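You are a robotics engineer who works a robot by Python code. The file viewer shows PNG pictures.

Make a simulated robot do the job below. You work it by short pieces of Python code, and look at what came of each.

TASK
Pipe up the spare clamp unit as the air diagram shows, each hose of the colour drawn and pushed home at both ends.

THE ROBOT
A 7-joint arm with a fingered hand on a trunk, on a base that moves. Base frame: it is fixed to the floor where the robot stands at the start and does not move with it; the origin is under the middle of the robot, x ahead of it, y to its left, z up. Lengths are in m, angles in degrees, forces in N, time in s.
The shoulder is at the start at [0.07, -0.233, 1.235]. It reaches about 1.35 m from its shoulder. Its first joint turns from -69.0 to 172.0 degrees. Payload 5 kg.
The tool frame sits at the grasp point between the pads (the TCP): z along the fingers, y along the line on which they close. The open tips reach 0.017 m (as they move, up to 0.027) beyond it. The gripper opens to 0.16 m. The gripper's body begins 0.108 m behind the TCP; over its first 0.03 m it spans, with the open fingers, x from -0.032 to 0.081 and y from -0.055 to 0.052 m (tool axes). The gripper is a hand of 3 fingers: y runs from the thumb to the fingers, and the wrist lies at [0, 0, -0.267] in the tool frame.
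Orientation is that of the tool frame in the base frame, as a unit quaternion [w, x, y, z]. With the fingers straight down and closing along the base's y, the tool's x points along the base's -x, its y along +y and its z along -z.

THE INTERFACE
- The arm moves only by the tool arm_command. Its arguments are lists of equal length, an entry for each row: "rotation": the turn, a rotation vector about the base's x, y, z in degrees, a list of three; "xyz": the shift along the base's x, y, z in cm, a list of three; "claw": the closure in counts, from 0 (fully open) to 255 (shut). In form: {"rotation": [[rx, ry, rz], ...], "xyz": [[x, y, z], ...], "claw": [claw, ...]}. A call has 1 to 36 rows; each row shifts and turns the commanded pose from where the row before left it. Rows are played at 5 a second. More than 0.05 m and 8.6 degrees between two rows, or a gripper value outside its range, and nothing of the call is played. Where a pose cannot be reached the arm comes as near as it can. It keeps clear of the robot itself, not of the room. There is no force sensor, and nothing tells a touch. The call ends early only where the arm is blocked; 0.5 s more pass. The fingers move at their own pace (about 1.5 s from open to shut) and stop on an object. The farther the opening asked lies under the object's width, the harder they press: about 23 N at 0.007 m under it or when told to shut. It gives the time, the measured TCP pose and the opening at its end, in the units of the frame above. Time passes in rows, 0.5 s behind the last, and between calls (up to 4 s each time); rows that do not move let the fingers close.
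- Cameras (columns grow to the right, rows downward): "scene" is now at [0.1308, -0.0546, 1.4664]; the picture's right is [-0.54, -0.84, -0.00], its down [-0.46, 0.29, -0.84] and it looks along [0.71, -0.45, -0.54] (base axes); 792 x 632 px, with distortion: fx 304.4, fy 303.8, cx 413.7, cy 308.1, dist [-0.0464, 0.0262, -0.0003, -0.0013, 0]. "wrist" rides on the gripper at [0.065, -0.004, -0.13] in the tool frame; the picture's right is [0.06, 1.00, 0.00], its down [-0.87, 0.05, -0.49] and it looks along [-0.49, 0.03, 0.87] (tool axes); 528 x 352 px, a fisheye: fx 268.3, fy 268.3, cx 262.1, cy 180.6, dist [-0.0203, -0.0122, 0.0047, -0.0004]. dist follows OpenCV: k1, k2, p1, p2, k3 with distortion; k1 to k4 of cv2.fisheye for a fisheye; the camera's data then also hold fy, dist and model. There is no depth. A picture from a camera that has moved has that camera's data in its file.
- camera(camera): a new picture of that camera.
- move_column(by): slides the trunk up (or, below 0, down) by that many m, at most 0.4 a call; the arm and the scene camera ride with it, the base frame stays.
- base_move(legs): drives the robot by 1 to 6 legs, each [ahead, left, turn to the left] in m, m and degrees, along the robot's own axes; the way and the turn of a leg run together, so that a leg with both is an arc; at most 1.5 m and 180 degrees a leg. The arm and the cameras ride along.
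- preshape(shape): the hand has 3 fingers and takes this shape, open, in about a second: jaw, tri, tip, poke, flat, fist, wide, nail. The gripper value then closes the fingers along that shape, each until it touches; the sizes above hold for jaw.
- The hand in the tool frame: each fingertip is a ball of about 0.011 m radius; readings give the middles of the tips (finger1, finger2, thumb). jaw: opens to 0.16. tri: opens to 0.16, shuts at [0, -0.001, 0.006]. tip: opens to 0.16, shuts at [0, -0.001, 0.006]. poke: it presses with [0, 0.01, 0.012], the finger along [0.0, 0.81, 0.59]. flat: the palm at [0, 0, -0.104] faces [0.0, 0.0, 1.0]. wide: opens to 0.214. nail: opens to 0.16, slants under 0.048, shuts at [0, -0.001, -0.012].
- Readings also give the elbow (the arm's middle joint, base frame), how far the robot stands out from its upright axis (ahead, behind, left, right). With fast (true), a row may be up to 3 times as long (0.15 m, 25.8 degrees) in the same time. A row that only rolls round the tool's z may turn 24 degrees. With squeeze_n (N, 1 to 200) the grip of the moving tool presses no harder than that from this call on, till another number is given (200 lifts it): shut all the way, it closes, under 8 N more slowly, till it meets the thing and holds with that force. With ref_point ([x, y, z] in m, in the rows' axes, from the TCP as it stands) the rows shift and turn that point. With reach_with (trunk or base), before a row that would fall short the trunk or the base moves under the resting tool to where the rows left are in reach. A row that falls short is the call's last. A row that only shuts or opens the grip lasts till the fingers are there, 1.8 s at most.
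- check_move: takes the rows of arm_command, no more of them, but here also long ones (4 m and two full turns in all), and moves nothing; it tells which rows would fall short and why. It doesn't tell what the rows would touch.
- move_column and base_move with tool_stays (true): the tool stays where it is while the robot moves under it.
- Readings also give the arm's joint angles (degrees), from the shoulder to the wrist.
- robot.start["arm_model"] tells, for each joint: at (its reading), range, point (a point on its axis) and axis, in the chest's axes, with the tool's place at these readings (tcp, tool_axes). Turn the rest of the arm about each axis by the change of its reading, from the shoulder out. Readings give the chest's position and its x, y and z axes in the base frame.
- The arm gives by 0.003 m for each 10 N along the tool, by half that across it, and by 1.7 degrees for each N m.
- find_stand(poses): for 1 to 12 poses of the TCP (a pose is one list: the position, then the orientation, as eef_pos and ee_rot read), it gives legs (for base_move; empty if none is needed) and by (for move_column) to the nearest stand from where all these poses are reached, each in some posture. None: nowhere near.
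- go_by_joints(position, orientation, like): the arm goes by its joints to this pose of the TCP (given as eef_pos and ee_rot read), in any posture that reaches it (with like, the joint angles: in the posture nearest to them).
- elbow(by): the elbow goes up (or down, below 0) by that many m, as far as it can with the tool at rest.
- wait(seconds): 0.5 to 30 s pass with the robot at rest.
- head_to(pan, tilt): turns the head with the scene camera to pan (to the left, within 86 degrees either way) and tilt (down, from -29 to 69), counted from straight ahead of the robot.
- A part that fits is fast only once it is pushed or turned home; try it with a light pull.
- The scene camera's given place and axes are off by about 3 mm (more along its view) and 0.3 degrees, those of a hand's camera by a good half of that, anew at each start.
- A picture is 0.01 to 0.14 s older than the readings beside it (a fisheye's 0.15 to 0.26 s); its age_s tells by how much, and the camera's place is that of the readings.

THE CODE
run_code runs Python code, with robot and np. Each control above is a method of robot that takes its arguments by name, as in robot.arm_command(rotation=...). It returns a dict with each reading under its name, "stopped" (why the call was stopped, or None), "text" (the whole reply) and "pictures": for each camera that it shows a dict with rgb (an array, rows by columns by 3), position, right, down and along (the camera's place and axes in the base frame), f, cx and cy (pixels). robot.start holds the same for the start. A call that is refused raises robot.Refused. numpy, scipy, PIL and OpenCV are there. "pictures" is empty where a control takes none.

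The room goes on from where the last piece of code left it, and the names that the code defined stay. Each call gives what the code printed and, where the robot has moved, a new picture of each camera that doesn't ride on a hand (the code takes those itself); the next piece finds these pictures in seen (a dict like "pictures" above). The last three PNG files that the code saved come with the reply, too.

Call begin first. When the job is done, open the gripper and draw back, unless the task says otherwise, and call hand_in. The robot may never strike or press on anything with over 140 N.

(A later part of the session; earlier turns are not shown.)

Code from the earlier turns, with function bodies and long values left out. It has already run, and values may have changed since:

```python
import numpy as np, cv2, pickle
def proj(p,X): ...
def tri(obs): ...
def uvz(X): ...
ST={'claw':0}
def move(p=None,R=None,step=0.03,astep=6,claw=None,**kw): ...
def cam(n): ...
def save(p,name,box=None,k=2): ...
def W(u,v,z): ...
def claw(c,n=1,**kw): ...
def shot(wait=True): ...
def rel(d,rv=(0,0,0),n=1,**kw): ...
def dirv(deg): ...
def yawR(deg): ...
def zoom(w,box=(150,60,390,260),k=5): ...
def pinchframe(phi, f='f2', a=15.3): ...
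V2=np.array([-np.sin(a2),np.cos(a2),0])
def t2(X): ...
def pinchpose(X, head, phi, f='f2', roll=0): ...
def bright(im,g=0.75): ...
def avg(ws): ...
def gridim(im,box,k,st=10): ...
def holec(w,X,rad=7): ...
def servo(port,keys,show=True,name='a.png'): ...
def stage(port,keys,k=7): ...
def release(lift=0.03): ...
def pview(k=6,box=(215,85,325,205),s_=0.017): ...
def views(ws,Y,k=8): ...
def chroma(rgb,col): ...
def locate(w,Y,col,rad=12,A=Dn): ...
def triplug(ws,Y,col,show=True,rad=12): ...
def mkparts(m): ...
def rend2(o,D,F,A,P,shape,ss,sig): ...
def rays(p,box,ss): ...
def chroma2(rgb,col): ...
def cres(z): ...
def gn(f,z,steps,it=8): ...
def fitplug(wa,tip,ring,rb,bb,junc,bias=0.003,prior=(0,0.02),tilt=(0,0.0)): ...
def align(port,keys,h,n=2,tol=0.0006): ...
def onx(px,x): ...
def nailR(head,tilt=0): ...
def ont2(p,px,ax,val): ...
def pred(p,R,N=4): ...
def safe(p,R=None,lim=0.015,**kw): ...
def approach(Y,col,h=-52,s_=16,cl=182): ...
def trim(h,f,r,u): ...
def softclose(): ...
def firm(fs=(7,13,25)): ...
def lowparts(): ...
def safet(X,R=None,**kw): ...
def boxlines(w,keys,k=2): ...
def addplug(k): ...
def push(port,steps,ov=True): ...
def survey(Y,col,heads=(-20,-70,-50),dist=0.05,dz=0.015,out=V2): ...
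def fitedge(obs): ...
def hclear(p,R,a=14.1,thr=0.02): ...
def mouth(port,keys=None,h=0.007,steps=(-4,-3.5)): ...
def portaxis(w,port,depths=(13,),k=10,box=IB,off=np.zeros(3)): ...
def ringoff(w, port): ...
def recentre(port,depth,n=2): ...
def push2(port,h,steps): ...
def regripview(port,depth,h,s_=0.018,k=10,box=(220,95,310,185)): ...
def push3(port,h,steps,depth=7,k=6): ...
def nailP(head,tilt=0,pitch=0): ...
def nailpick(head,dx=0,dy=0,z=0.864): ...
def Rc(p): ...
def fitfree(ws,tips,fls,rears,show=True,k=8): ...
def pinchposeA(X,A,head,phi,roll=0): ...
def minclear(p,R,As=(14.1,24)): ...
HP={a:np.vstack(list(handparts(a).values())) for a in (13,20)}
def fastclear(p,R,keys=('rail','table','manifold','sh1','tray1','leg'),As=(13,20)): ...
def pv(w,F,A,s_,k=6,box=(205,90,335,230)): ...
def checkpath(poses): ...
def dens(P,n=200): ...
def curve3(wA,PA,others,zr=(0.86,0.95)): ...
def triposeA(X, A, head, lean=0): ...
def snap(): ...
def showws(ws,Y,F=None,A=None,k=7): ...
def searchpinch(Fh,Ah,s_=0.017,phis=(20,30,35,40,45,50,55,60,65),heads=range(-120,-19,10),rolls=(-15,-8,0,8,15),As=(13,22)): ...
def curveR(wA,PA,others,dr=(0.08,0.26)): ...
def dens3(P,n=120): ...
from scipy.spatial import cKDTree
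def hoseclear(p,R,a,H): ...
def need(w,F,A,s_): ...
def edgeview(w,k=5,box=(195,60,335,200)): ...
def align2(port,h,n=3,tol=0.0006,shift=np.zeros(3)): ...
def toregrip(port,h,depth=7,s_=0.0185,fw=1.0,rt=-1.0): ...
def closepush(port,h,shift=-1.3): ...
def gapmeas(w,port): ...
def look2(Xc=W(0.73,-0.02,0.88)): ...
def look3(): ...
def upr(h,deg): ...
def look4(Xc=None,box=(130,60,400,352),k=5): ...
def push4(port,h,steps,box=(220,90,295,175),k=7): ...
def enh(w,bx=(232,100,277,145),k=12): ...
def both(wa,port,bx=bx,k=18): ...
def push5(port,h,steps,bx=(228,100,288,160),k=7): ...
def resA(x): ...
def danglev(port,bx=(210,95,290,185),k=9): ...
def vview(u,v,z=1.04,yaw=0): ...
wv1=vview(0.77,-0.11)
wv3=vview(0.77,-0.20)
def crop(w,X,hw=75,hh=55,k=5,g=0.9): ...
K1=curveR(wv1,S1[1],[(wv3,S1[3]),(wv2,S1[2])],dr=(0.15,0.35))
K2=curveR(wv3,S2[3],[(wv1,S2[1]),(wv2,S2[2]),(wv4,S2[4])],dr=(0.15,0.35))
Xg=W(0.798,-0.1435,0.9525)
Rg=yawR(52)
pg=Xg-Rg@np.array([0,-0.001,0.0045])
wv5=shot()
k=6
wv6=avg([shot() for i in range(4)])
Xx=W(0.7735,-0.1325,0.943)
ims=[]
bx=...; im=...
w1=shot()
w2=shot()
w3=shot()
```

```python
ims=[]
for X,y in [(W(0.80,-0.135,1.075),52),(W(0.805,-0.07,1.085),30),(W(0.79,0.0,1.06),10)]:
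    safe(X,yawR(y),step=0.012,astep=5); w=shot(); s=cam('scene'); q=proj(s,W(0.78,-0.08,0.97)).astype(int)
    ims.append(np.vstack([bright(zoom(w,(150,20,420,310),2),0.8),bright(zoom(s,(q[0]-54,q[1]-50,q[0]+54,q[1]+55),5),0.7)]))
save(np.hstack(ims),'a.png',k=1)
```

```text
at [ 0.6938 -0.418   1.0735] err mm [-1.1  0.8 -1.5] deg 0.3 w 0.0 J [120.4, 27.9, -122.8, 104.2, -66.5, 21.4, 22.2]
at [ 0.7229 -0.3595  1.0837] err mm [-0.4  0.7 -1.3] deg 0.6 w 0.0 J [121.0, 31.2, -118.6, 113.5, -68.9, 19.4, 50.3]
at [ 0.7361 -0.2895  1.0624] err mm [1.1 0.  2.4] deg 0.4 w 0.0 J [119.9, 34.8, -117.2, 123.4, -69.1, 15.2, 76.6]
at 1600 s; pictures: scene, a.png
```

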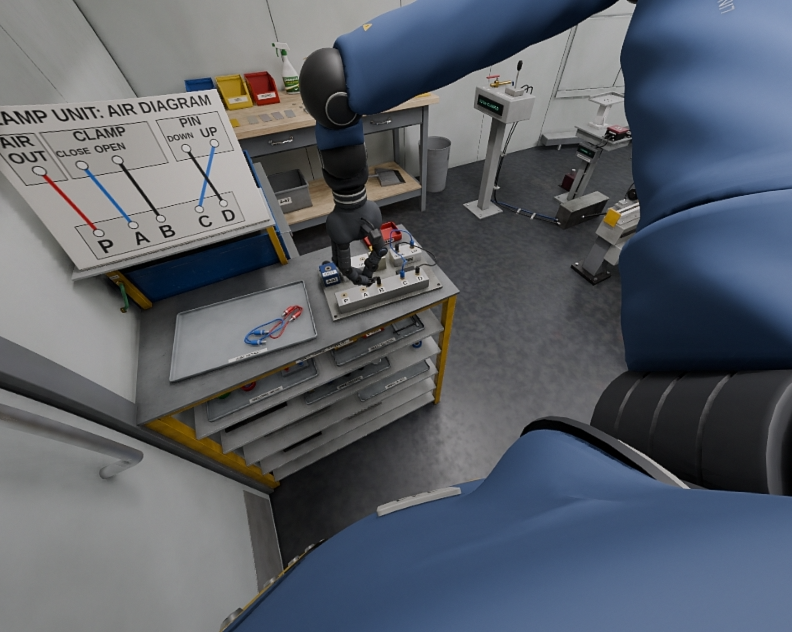

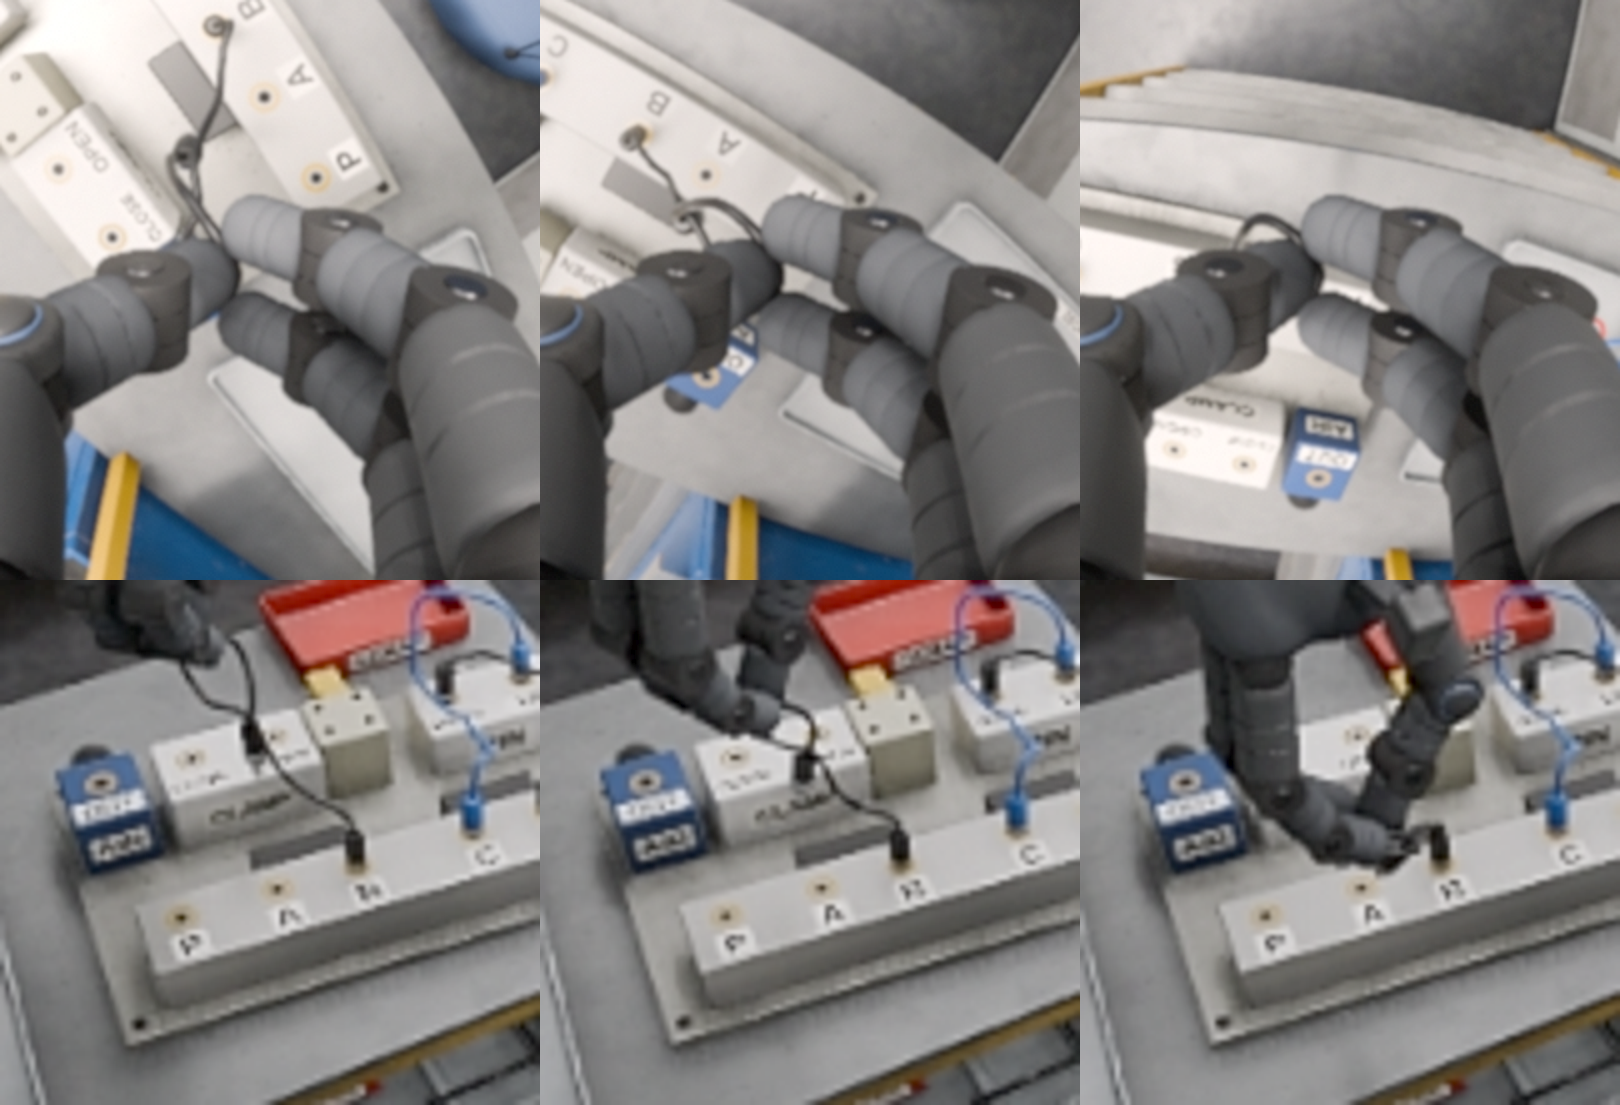

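```python
def look5(Xc=W(0.76,-0.10,0.99)):
    w=shot(); s=cam('scene'); q=proj(s,Xc).astype(int)
    return np.vstack([bright(zoom(w,(150,20,420,250),2),0.8),bright(zoom(s,(q[0]-45,q[1]-45,q[0]+45,q[1]+45),6),0.7)])
ims=[]
safe(W(0.805,-0.07,1.085),yawR(30),step=0.012,astep=5)
for X,y in [(W(0.80,-0.135,1.08),55),(W(0.775,-0.15,1.09),65),(W(0.735,-0.135,1.10),65)]:
    safe(X,yawR(y),step=0.012,astep=5); ims.append(look5())
save(np.hstack(ims),'a.png',k=1)
```

```text
at [ 0.722  -0.3614  1.0854] err mm [-1.3 -1.2  0.4] deg 0.4 w 0.0 J [120.9, 30.9, -118.4, 113.5, -69.3, 18.9, 50.9]
at [ 0.6955 -0.4169  1.0782] err mm [ 0.6  1.9 -1.8] deg 0.3 w 0.0 J [121.2, 27.7, -123.0, 104.7, -66.5, 21.7, 19.4]
at [ 0.6668 -0.425   1.0915] err mm [ 0.7 -1.4  1.5] deg 0.2 w 0.0 J [122.5, 28.7, -124.8, 102.6, -66.5, 23.4, 6.4]
at [ 0.6346 -0.3944  1.0982] err mm [ 0.2  0.6 -1.8] deg 0.1 w 0.0 J [124.3, 32.5, -126.2, 105.4, -67.1, 23.1, 4.6]
at 1609 s; pictures: scene, a.png
```

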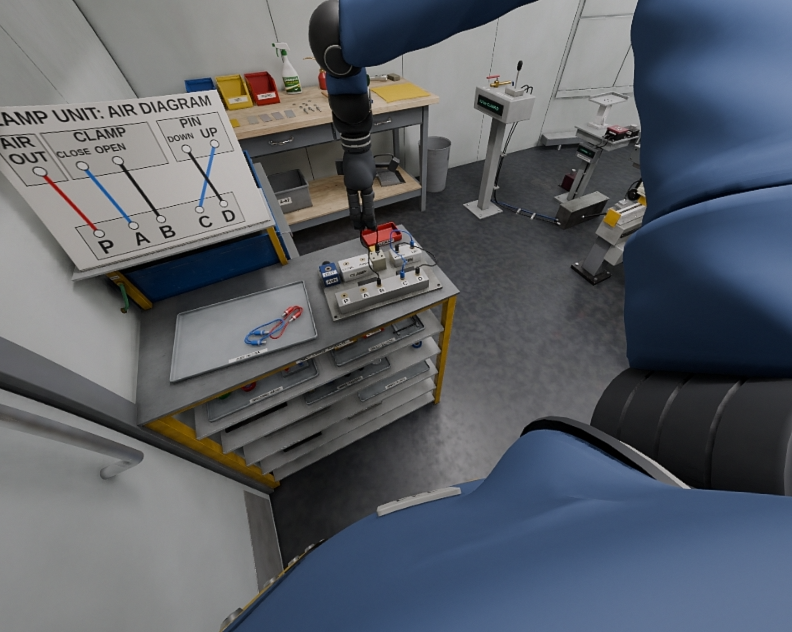

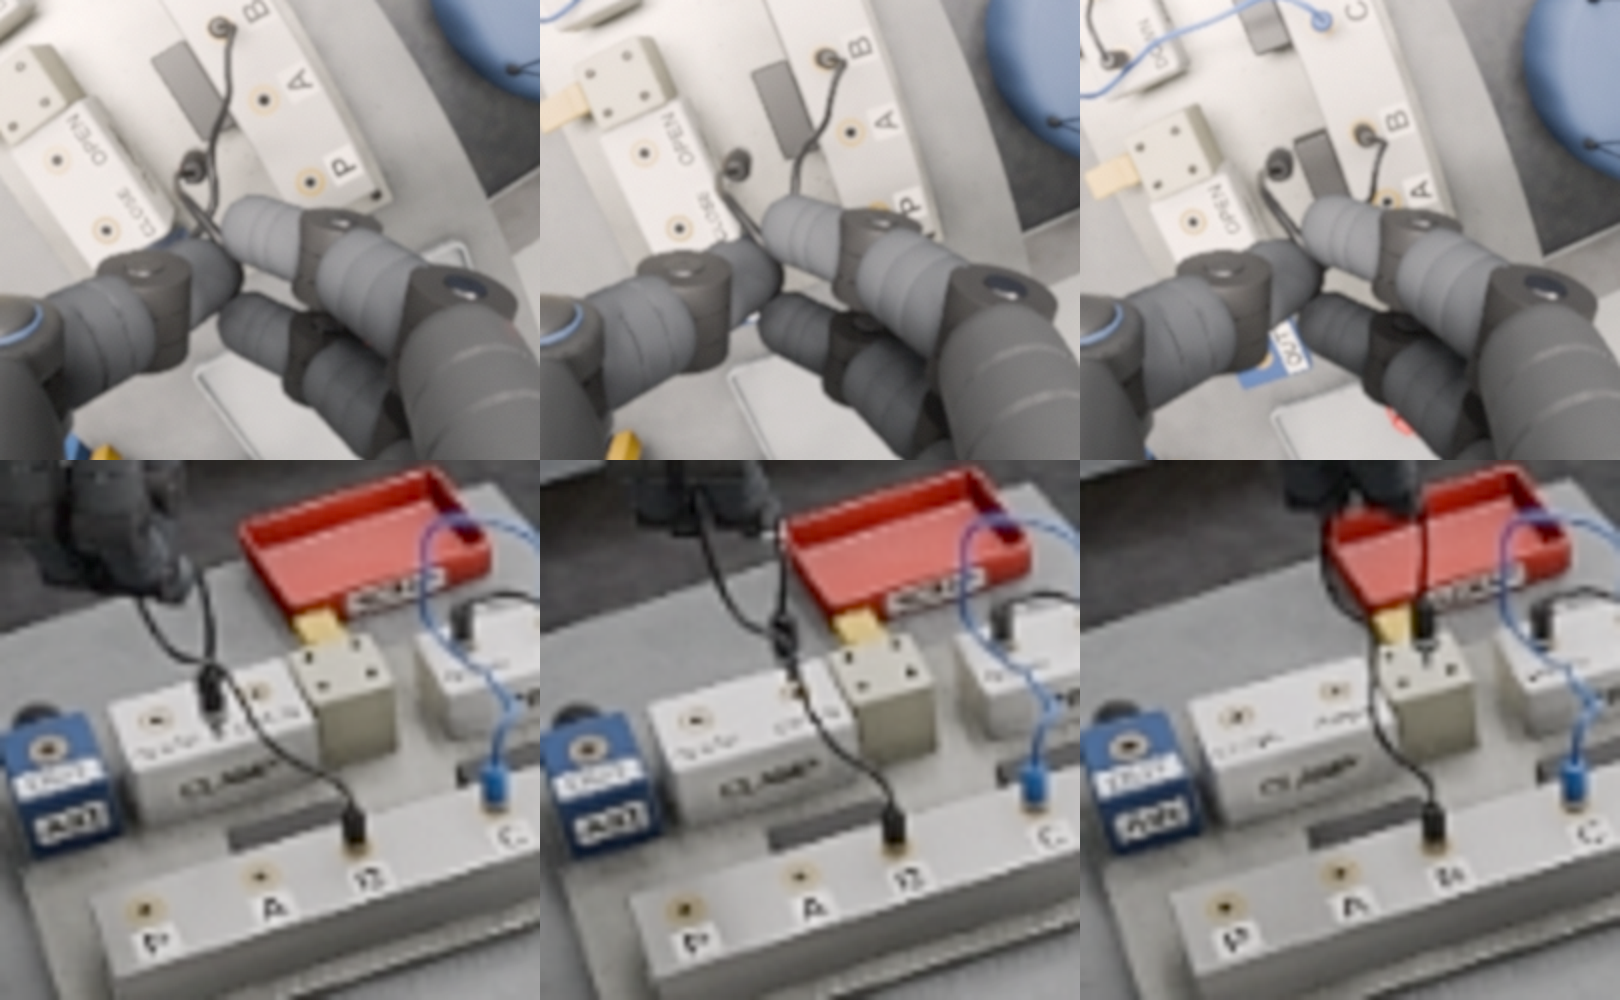

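```python
ims=[]
for X,y in [(W(0.705,-0.085,1.10),45),(W(0.715,0.0,1.07),10),(W(0.735,0.05,0.98),0)]:
    safe(X,yawR(y),step=0.012,astep=5); ims.append(look5(ST['p']-[0,0,0.06]))
save(np.hstack(ims),'a.png',k=1)
```

```text
at [ 0.6243 -0.3369  1.1016] err mm [-0.5  0.6  1.6] deg 0.3 w 0.0 J [126.0, 38.4, -124.8, 113.1, -69.2, 20.6, 26.3]
at [ 0.6647 -0.2632  1.0677] err mm [-0.5 -1.2 -2.3] deg 0.4 w 0.0 J [123.5, 41.8, -121.7, 124.4, -69.9, 15.7, 70.0]
at [ 0.7027 -0.2219  0.9806] err mm [0.5 1.  0.6] deg 0.2 w 0.0 J [116.4, 40.6, -123.0, 130.8, -66.0, 5.1, 86.7]
at 1618 s; pictures: scene, a.png
```

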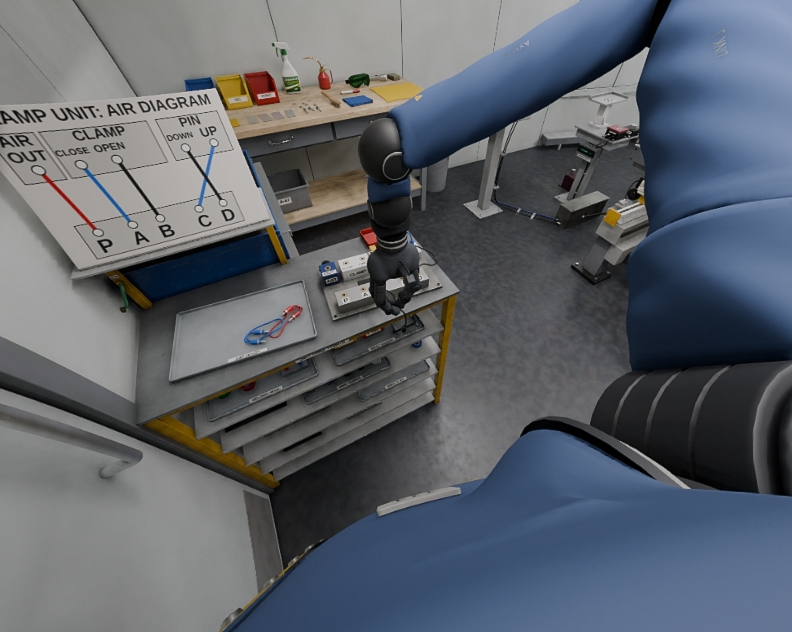

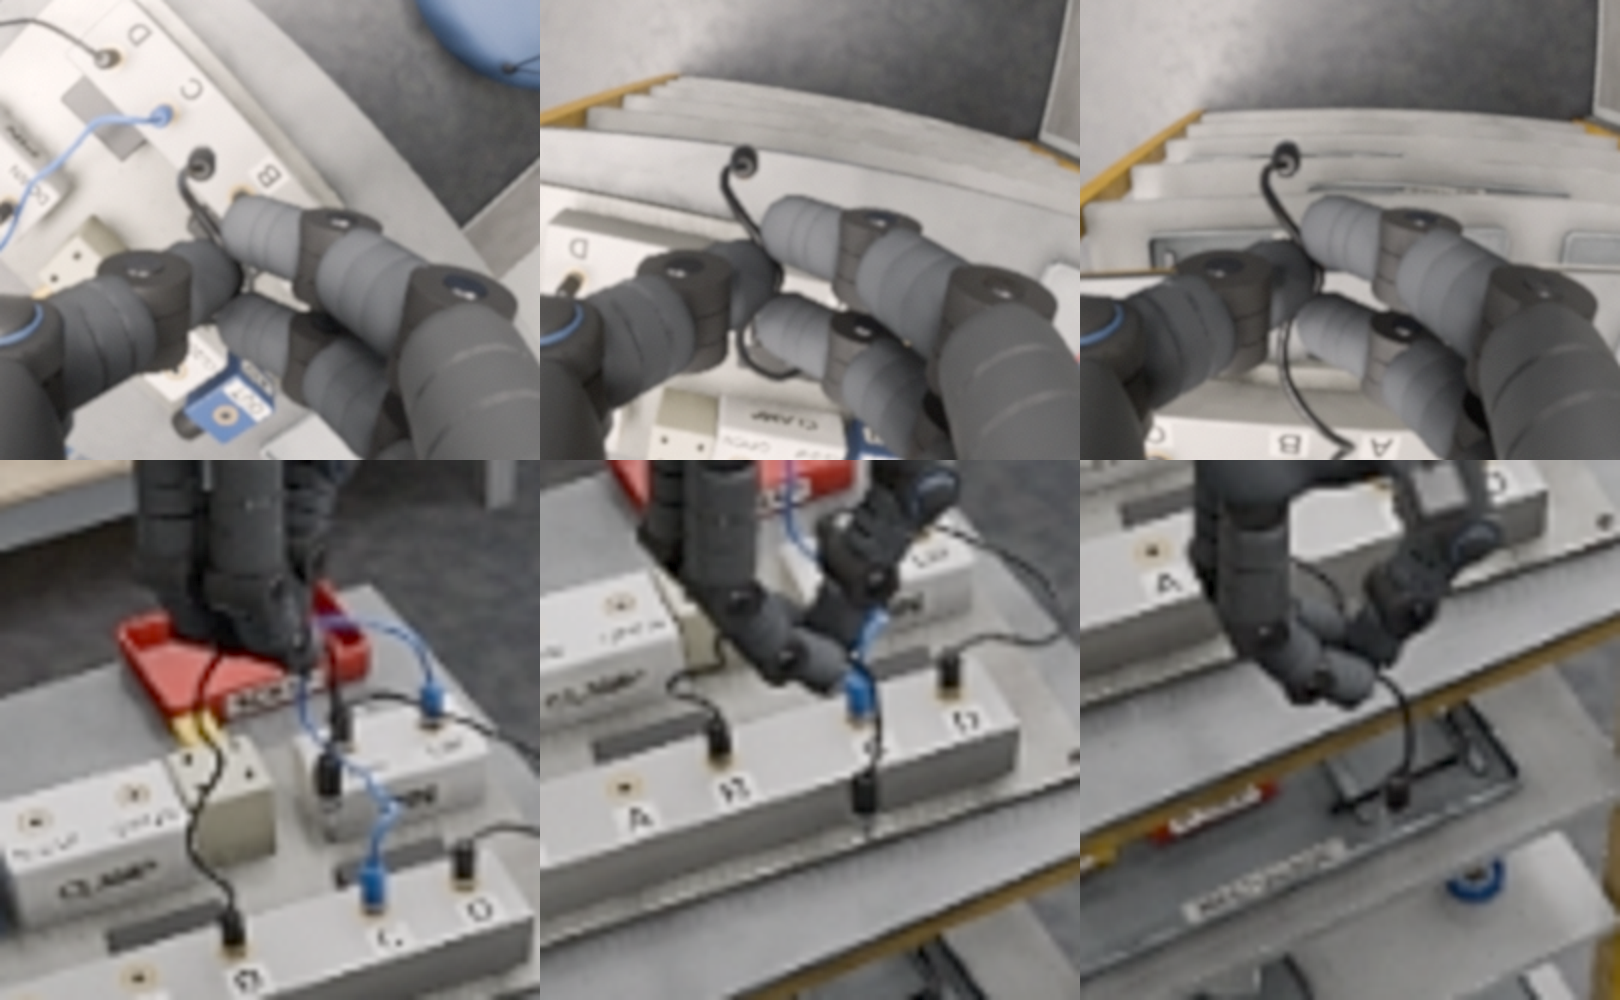

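```python
def look6():
    w=shot(); s=cam('scene'); q=proj(s,W(0.73,0.0,0.83)).astype(int)
    return w,s,np.vstack([bright(zoom(w,(150,40,420,320),2),0.8),bright(zoom(s,(q[0]-45,q[1]-45,q[0]+45,q[1]+45),6),0.7)])
safe(W(0.74,0.068,0.90),yawR(0),step=0.012)
safe(W(0.74,0.06,0.835),yawR(0),step=0.01); ims=[look6()[2]]
claw(235); claw(200); ims.append(look6()[2])
rel(V2*0.01+[0,0,0.06],n=4); wv6,sv6,a=look6(); ims.append(a)
save(np.hstack(ims),'a.png',k=1)
```

```text
at [ 0.7166 -0.2078  0.9008] err mm [3.2 0.1 0.8] deg 0.2 w 0.0 J [109.0, 38.7, -126.1, 130.4, -62.4, -3.8, 87.3]
at [ 0.7083 -0.2168  0.8353] err mm [-2.2 -1.4  0.3] deg 0.6 w 0.0 J [100.7, 39.2, -124.3, 126.0, -63.0, -9.5, 83.8]
claw 235 w 0.013 [[0.0153, 0.0172, 0.0064], [-0.0147, 0.0164, 0.0069], [-0.0004, -0.0178, 0.0042]]
claw 200 w 0.0339 [[0.0144, 0.0286, 0.0065], [-0.0144, 0.0281, 0.007], [-0.0005, -0.0294, 0.0045]]
at 1631 s; pictures: scene, a.png
```

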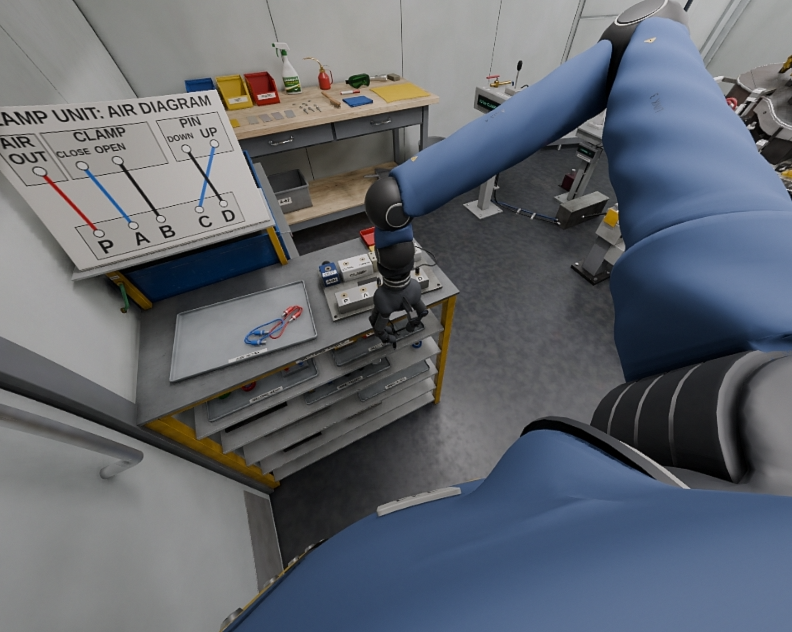

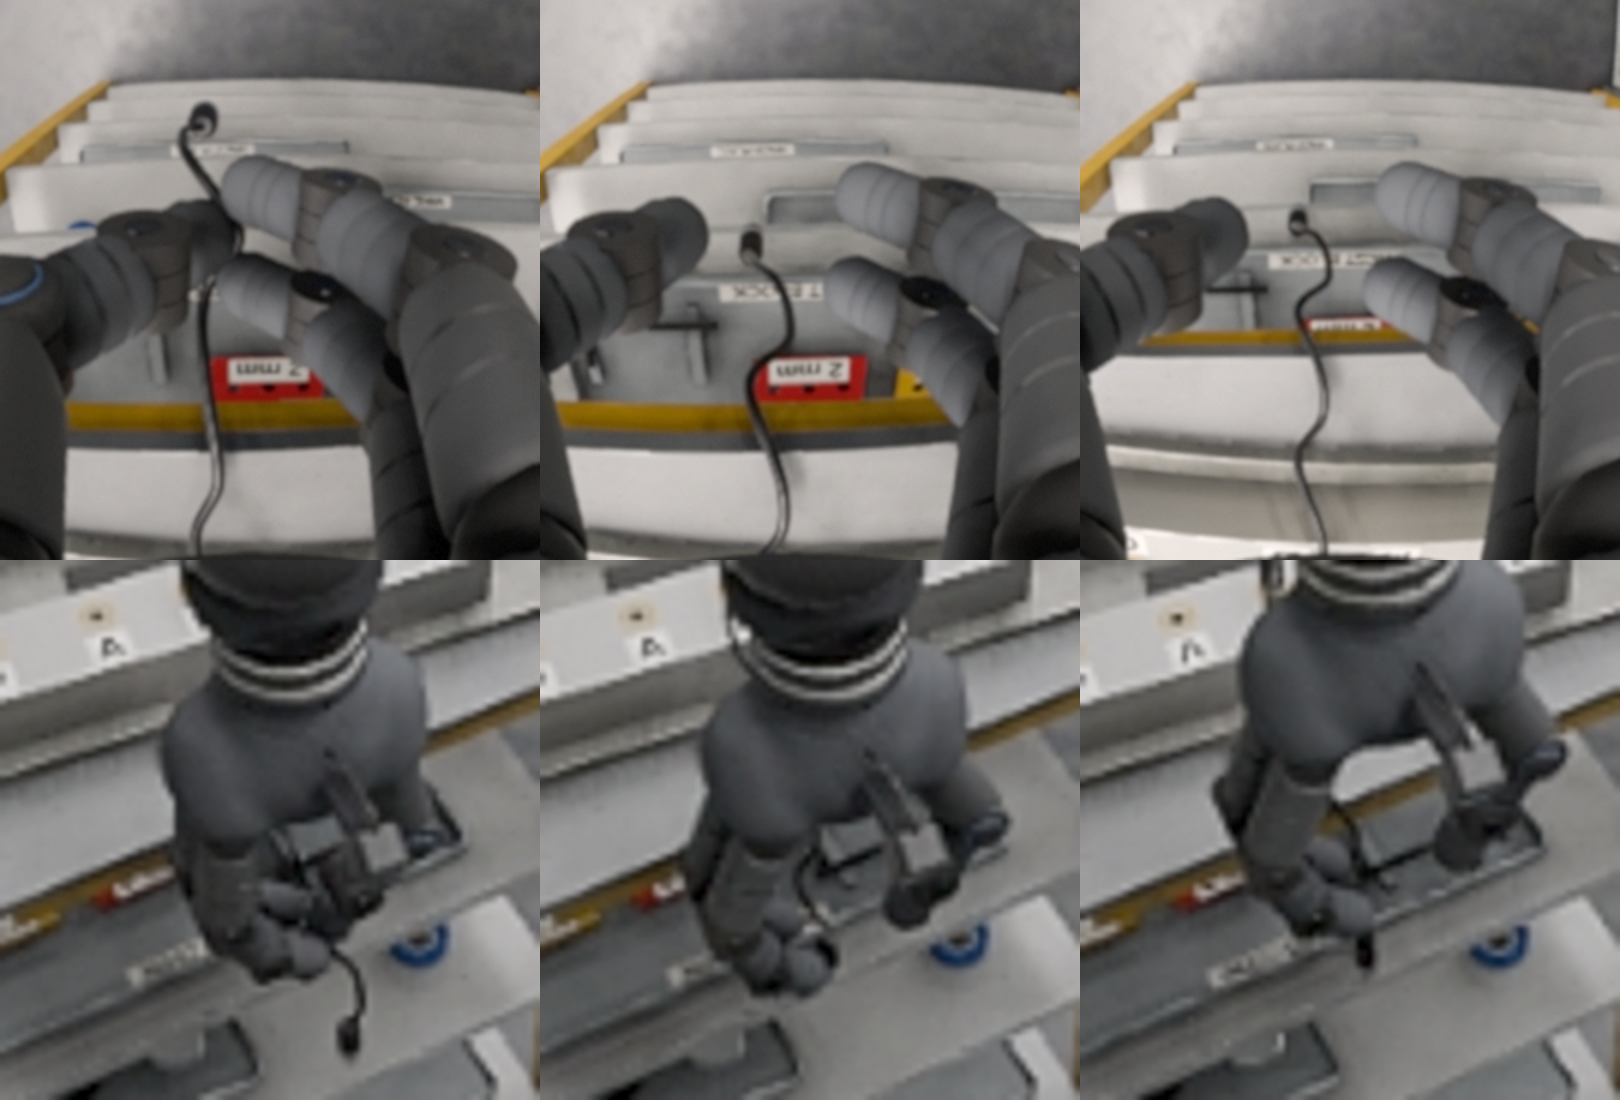

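```python
q=proj(sv6,W(0.73,0.0,0.83)).astype(int)
Y,r_=tri([(wv6,np.array([150+218/2,40+220/2])),(sv6,q-45+np.array([285/6,392/6]))]); print(uvz(Y),t2(Y),r_)
PHI=45; c,e,l,n=pinchframe(PHI,'f1')
p1,R1=pinchpose(W(0.725,0.085,0.83),-70,PHI,'f1'); print(checkpath([(p1,R1)]))
claw(188); safe(p1,R1)
ws=survey(Y+[0,0,-0.008],'black',heads=(-90,-10,-50),dist=0.05,dz=0.012)
showws(ws,Y+[0,0,-0.008])
```

```text
[0.733  0.0075 0.7382] [ 0.7314 -0.0488  0.7382] [array([0.1, 0.1]), array([0.1, 0. ])]
every row is in reach
claw 188 w 0.0412 [[0.0145, 0.0324, 0.0067], [-0.0147, 0.0309, 0.007], [-0.0003, -0.0334, 0.0056]]
at [ 0.7063 -0.1849  0.8357] err mm [ 3.6  2.8 -3. ] deg 0.5 w 0.0416 J [70.1, 67.5, -120.8, 141.6, 7.6, -57.2, 18.4]
at [ 0.7008 -0.2184  0.7514] err mm [ 0.9 -3.2  0.5] deg 0.3 w 0.0416 J [54.1, 51.8, -119.6, 131.9, 58.3, -72.7, -10.2]
at [ 0.6525 -0.1987  0.7533] err mm [-0.8  1.7  2.4] deg 0.4 w 0.0416 J [79.7, 68.7, -121.9, 114.6, -19.5, 11.3, -13.7]
at [ 0.6647 -0.2176  0.7501] err mm [-1.7 -1.3 -0.8] deg 0.4 w 0.0416 J [68.9, 69.5, -119.6, 126.6, 1.5, -27.2, 7.4]
at 1656 s; pictures: scene, a.png
```

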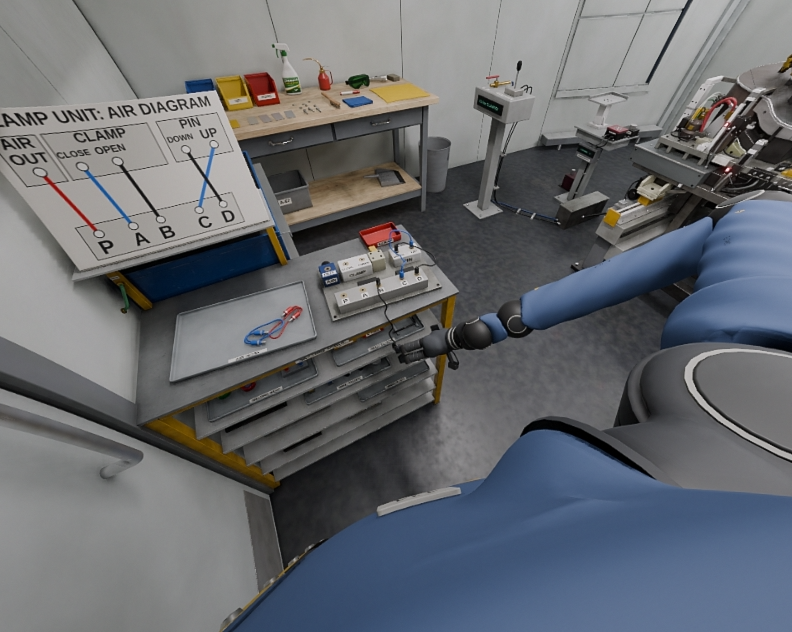

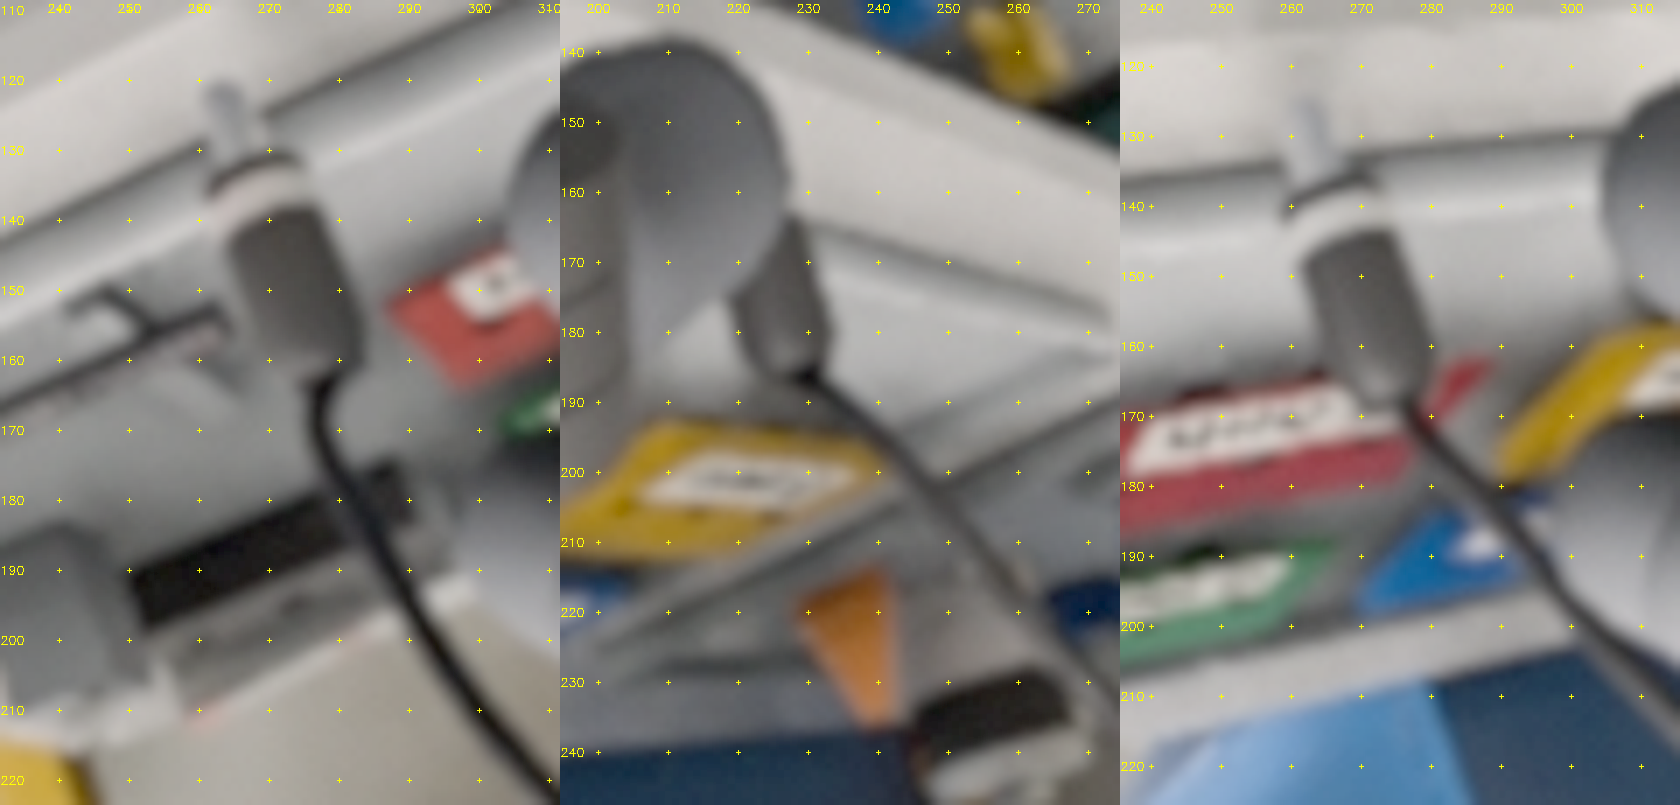

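```python
claw(170)
ws[1]=survey(Y+[0,0,-0.008],'black',heads=(-18,),dist=0.05,dz=0.012)[0]
showws(ws,Y+[0,0,-0.008])
```

```text
claw 170 w 0.0522 [[0.0145, 0.0368, 0.0055], [-0.0148, 0.0374, 0.0071], [0.0, -0.038, 0.0048]]
at [ 0.6498 -0.215   0.7517] err mm [-1.2 -1.2  0.8] deg 0.7 w 0.0529 J [79.9, 69.3, -122.9, 116.8, -14.8, 4.6, -7.2]
at 1665 s; pictures: scene, a.png
```

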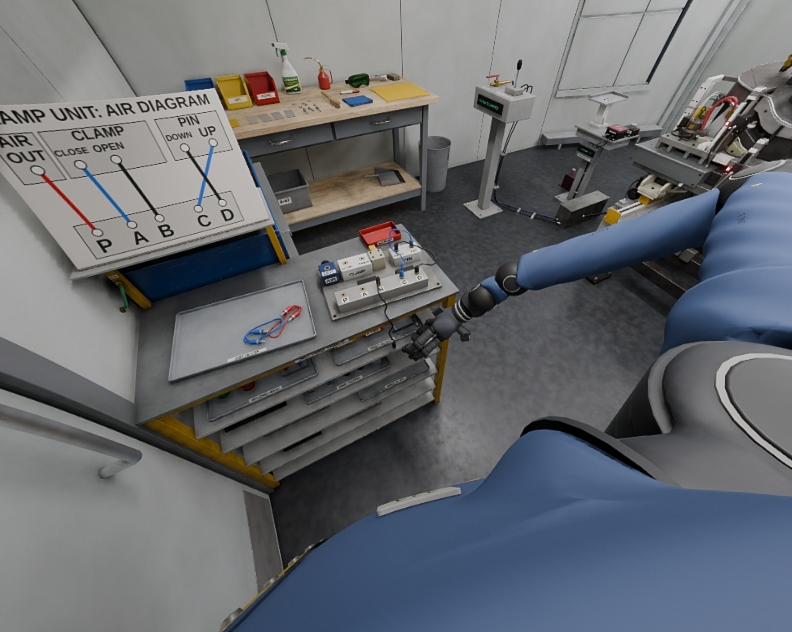

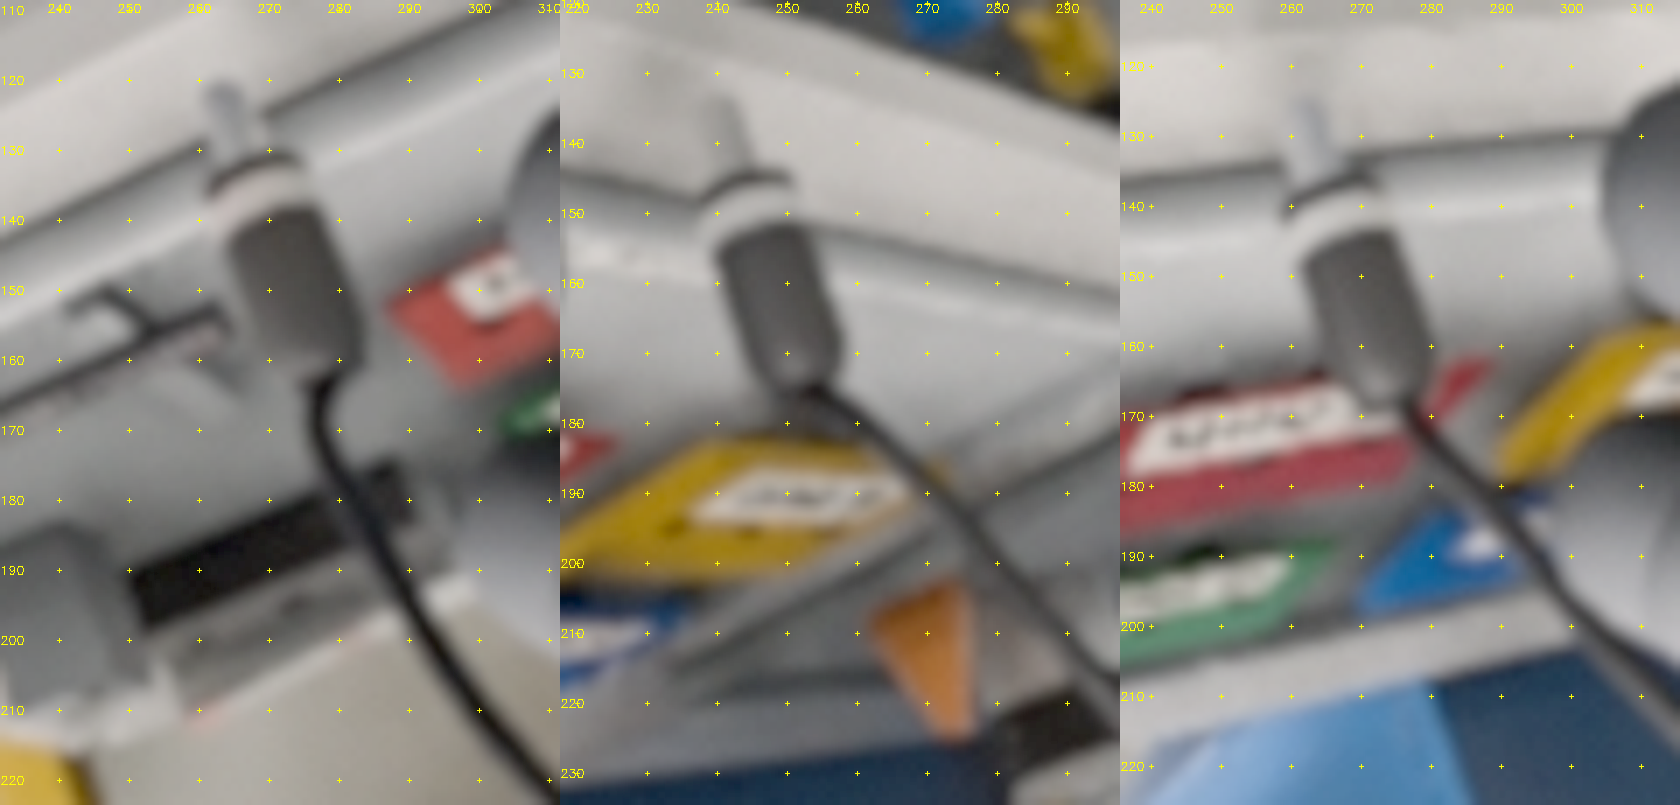

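```python
Fh,Ah=fitfree(ws,[(263.4,121.7),(240.2,134),(262,125.3)],[(268.2,135.3),(244.3,147.5),(266,139.3)],[(277.8,162),(252.5,173.5),(274.3,166.7)])
Q1=[(277.5,165),(277,171),(281,179),(286,188),(292,198),(299,209),(310,222)]
Q2=[(253,175),(259,179),(266,184),(274,193),(283,203),(291,212),(299,220),(312,232)]
Q3=[(276,168),(282,175),(290,184),(296,193),(303,201),(315,212),(325,222)]
Hh=curveR(ws[0],Q1,[(ws[1],Q2),(ws[2],Q3)],dr=(0.12,0.26)); Hh=dens3(np.vstack([Fh-Ah*0.026,Hh]))
searchpinch(Fh,Ah,s_=0.019,phis=(15,20,25,30,35))
```

```text
T [ 0.7346 -0.      0.6964] [array([ 0. , -0.9]), array([0.9, 0.8]), array([-1.4,  0.3])] 
F [ 0.7341 -0.0003  0.7098] [array([ 0. , -0.7]), array([0.6, 0.6]), array([-0.9,  0.1])] 
B [ 0.7335 -0.0008  0.7342] [array([-0.1, -0.4]), array([0.3, 0.7]), array([-0.4, -0.3])] 0.0377894638960465
F [ 0.7345 -0.0009  0.709 ] [ 0.7322 -0.0572  0.709 ] A [ 0.051  -0.0258 -0.9984] tilt 3.2756342915324046 rms 0.6383281035464168
(277.5, 165) [0.7327 0.0019 0.7376] 0.8
(277, 171) [0.7313 0.0065 0.7434] 1.0
(281, 179) [0.7325 0.0102 0.7514] 0.5
(286, 188) [0.734  0.013  0.7596] 0.4
(292, 198) [0.7357 0.0154 0.7683] 0.9
(299, 209) [0.738  0.0191 0.7777] 0.4
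(310, 222) [0.7421 0.0229 0.7887] 0.9
15 [(3.5, -60, -15), (0.8, -50, -15), (-1.7, -60, -8), (-3.5, -70, -15)] roll0 [(-5.5, -60, 0), (-8.3, -40, 0)]
20 [(9.9, -60, -15), (8.6, -50, -15), (4.3, -60, -8), (2.7, -50, -8)] roll0 [(-1.2, -60, 0), (-4.8, -50, 0)]
25 [(16.2, -50, -15), (15.7, -60, -15), (10.1, -50, -8), (9.9, -60, -8)] roll0 [(4.2, -50, 0), (3.8, -60, 0)]
30 [(24.0, -50, -15), (20.6, -60, -15), (18.3, -50, -8), (15.1, -40, -15)] roll0 [(12.8, -50, 0), (7.8, -60, 0)]
35 [(30.6, -50, -15), (26.0, -60, -15), (25.0, -50, -8), (22.1, -40, -15)] roll0 [(13.4, -50, 0), (12.2, -60, 0)]
at 1665 s; pictures: a.png
```

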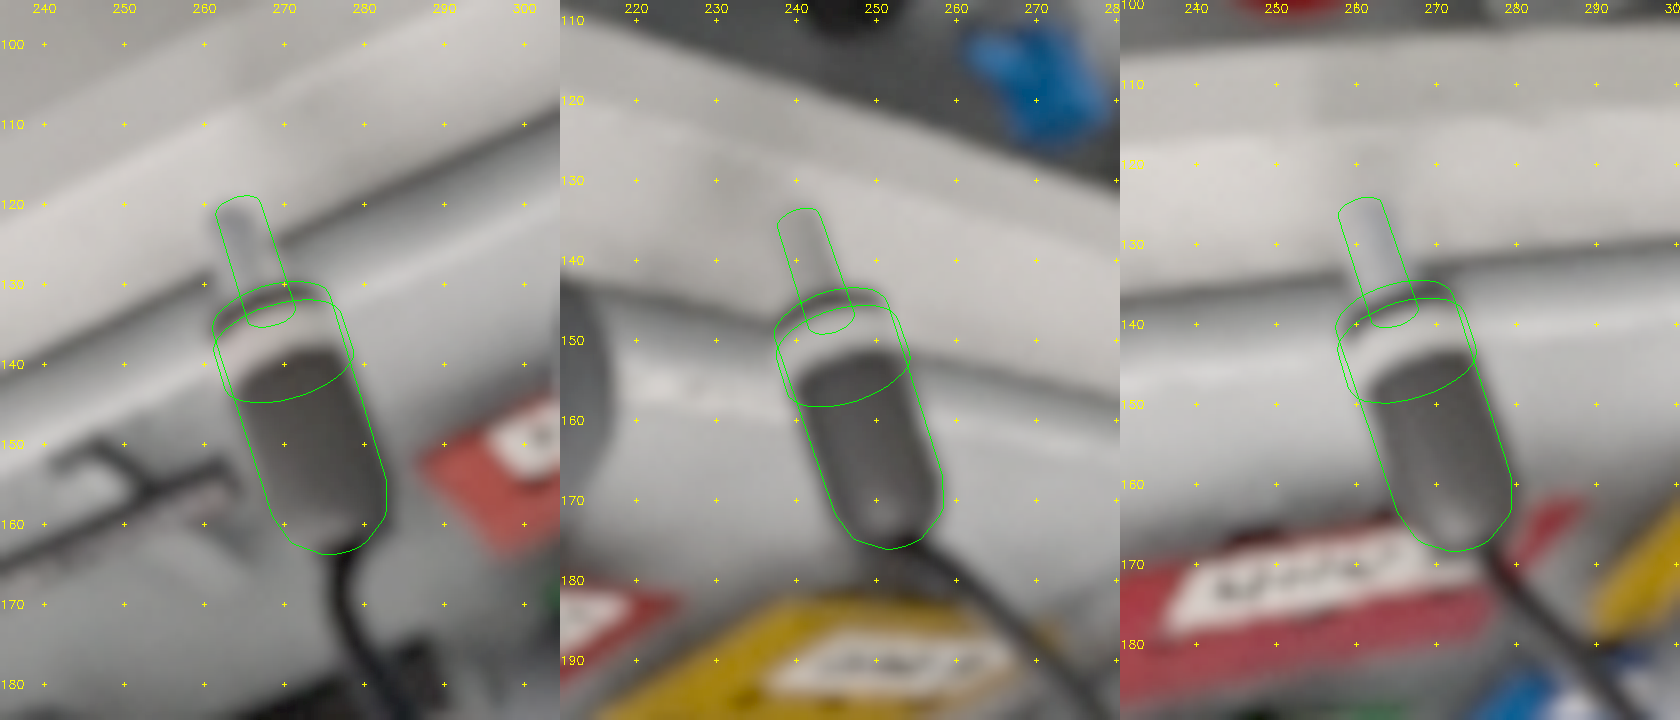

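```python
Fh=Fh-Ah*0.0007
Hh2=dens3(np.vstack([Hh,W(0.742,0.022,0.805),W(0.735,0.015,0.83),W(0.737,0.003,0.862)]))
for phi,head,roll in [(25,-55,0),(27,-55,0),(28,-50,0),(30,-50,0),(30,-60,0),(30,-70,0),(35,-50,0),(35,-60,0),(35,-70,0),(27,-55,-4)]:
    p_,R_=pinchposeA(Fh-Ah*0.019,Ah,head,phi,roll)
    print(phi,head,roll,[hoseclear(p_,R_,a,Hh2) for a in (13,22,32)],minclear(p_,R_,(13,22,28)))
```

```text
25 -55 0 [(np.float64(-1.6), 'f2b'), (np.float64(-1.6), 'f2b'), (np.float64(-1.6), 'f2b')] (5.7, 'rail', 'f2prox', 28)
27 -55 0 [(np.float64(-1.1), 'f2prox'), (np.float64(-1.4), 'f2prox'), (np.float64(-0.7), 'f2prox')] (7.9, 'rail', 'f2prox', 13)
28 -50 0 [(np.float64(-0.4), 'f2prox'), (np.float64(0.1), 'f2prox'), (np.float64(0.7), 'f2prox')] (9.6, 'table', 'palm', 13)
30 -50 0 [(np.float64(-0.1), 'f2prox'), (np.float64(-0.5), 'f2prox'), (np.float64(-1.4), 'f2prox')] (13.2, 'rail', 'f2prox', 13)
30 -60 0 [(np.float64(-1.2), 'f2prox'), (np.float64(-0.4), 'f2prox'), (np.float64(0.4), 'f2prox')] (6.9, 'rail', 'f2mj', 28)
30 -70 0 [(np.float64(-0.6), 'f2prox'), (np.float64(0.1), 'f2prox'), (np.float64(0.6), 'f2prox')] (0.4, 'rail', 'f2mj', 28)
35 -50 0 [(np.float64(-1.2), 'f2prox'), (np.float64(-0.5), 'f2prox'), (np.float64(0.6), 'f2prox')] (13.9, 'table', 'box', 13)
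35 -60 0 [(np.float64(-0.4), 'f2prox'), (np.float64(-1.0), 'f2prox'), (np.float64(-0.4), 'f2prox')] (11.4, 'rail', 'f2mj', 28)
35 -70 0 [(np.float64(-0.1), 'f2prox'), (np.float64(-1.1), 'f2prox'), (np.float64(0.1), 'f2prox')] (4.6, 'rail', 'f2mj', 28)
27 -55 -4 [(np.float64(0.6), 'f2prox'), (np.float64(1.4), 'f2prox'), (np.float64(2.4), 'f2prox')] (11.1, 'rail', 'f2prox', 13)
at 1665 s; pictures: none, as the robot has not moved
```

```python
TH=cKDTree(Hh2); res=[]
for phi in (25,30,35,40,45,50):
    out=[]
    for head in range(-100,-9,10):
        for roll in (-8,-4,0,5,10):
            p_,R_=pinchposeA(Fh-Ah*0.019,Ah,head,phi,roll)
            hc_=min(TH.query(p_+HP[a]@R_.T)[0].min()*1e3-2 for a in (22,32)); oc=fastclear(p_,R_,('rail','table','sh1','tray1','manifold'),(13,22,32))
            out.append((round(min(hc_,oc-4),1),round(hc_,1),round(oc,1),head,roll))
    print(phi,[tuple(float(x) for x in o_) for o_ in sorted(out)[::-1][:4]])
```

```text
25 [(5.6, 6.5, 9.6, -50.0, -8.0), (5.2, 8.2, 9.2, -60.0, -8.0), (1.8, 2.7, 5.8, -60.0, -4.0), (0.6, 0.6, 6.3, -50.0, -4.0)]
30 [(7.5, 7.5, 14.0, -60.0, -8.0), (4.7, 4.7, 17.9, -50.0, -8.0), (3.9, 3.9, 7.9, -40.0, -8.0), (3.5, 3.5, 10.3, -60.0, -4.0)]
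35 [(6.2, 7.7, 10.2, -70.0, -8.0), (5.9, 5.9, 24.6, -50.0, -8.0), (5.9, 5.9, 18.4, -60.0, -8.0), (3.4, 3.4, 15.9, -40.0, -8.0)]
40 [(8.8, 8.8, 14.7, -70.0, -8.0), (6.2, 6.2, 22.6, -60.0, -8.0), (5.6, 5.6, 22.6, -40.0, -8.0), (5.2, 5.5, 9.2, -30.0, -8.0)]
45 [(8.3, 8.3, 19.2, -70.0, -8.0), (7.8, 11.3, 11.8, -80.0, -8.0), (7.1, 7.1, 26.7, -60.0, -8.0), (6.6, 6.6, 24.8, -50.0, -8.0)]
50 [(11.6, 11.6, 16.7, -80.0, -8.0), (10.4, 10.4, 24.1, -70.0, -8.0), (8.1, 8.1, 27.9, -60.0, -8.0), (7.3, 7.3, 14.2, -80.0, -4.0)]
at 1665 s; pictures: none, as the robot has not moved
```

```python
PHI=27; c,e,l,n=pinchframe(PHI,'f1'); hh=-57; s_=0.019
p_,R_=pinchposeA(Fh-Ah*s_,Ah,hh,PHI,-7); print(minclear(p_,R_,(14,22,32)),[hoseclear(p_-dirv(hh)*d_,R_,30,Hh2) for d_ in (0,0.01,0.02,0.03,0.045)])
claw(196,squeeze_n=4)
safe(p_-dirv(hh)*0.05+[0,0,0.0],R_,step=0.015); w0=shot(); a=pv(w0,Fh,Ah,s_)
move(p_-dirv(hh)*0.012+[0,0,-0.001],R_,step=0.007); w1=shot(); b=pv(w1,Fh,Ah,s_)
save(np.hstack([a,b]),'a.png',k=1)
```

```text
(12.5, 'rail', 'f2prox', 14) [(np.float64(6.7), 'f2prox'), (np.float64(6.6), 'f2prox'), (np.float64(7.5), 'f2prox'), (np.float64(4.2), 'f2tip'), (np.float64(3.6), 'f2tip')]
claw 196 w 0.0371 [[0.0147, 0.0284, 0.0063], [-0.015, 0.0297, 0.0057], [0.0002, -0.0295, 0.0042]]
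at [ 0.6708 -0.2227  0.7388] err mm [-0.1  1.2  1.8] deg 0.4 w 0.0383 J [77.1, 59.8, -120.0, 128.2, -25.2, -43.6, 35.8]
need (tool x,y,z) [-38.3  19.   24.8]
at [ 0.6789 -0.2579  0.7371] err mm [0.5 3.3 1.1] deg 0.2 w 0.0383 J [78.6, 55.7, -119.2, 125.4, -29.1, -42.4, 40.6]
need (tool x,y,z) [-12.7   4.2   5.9]
at 1678 s; pictures: scene, a.png
```

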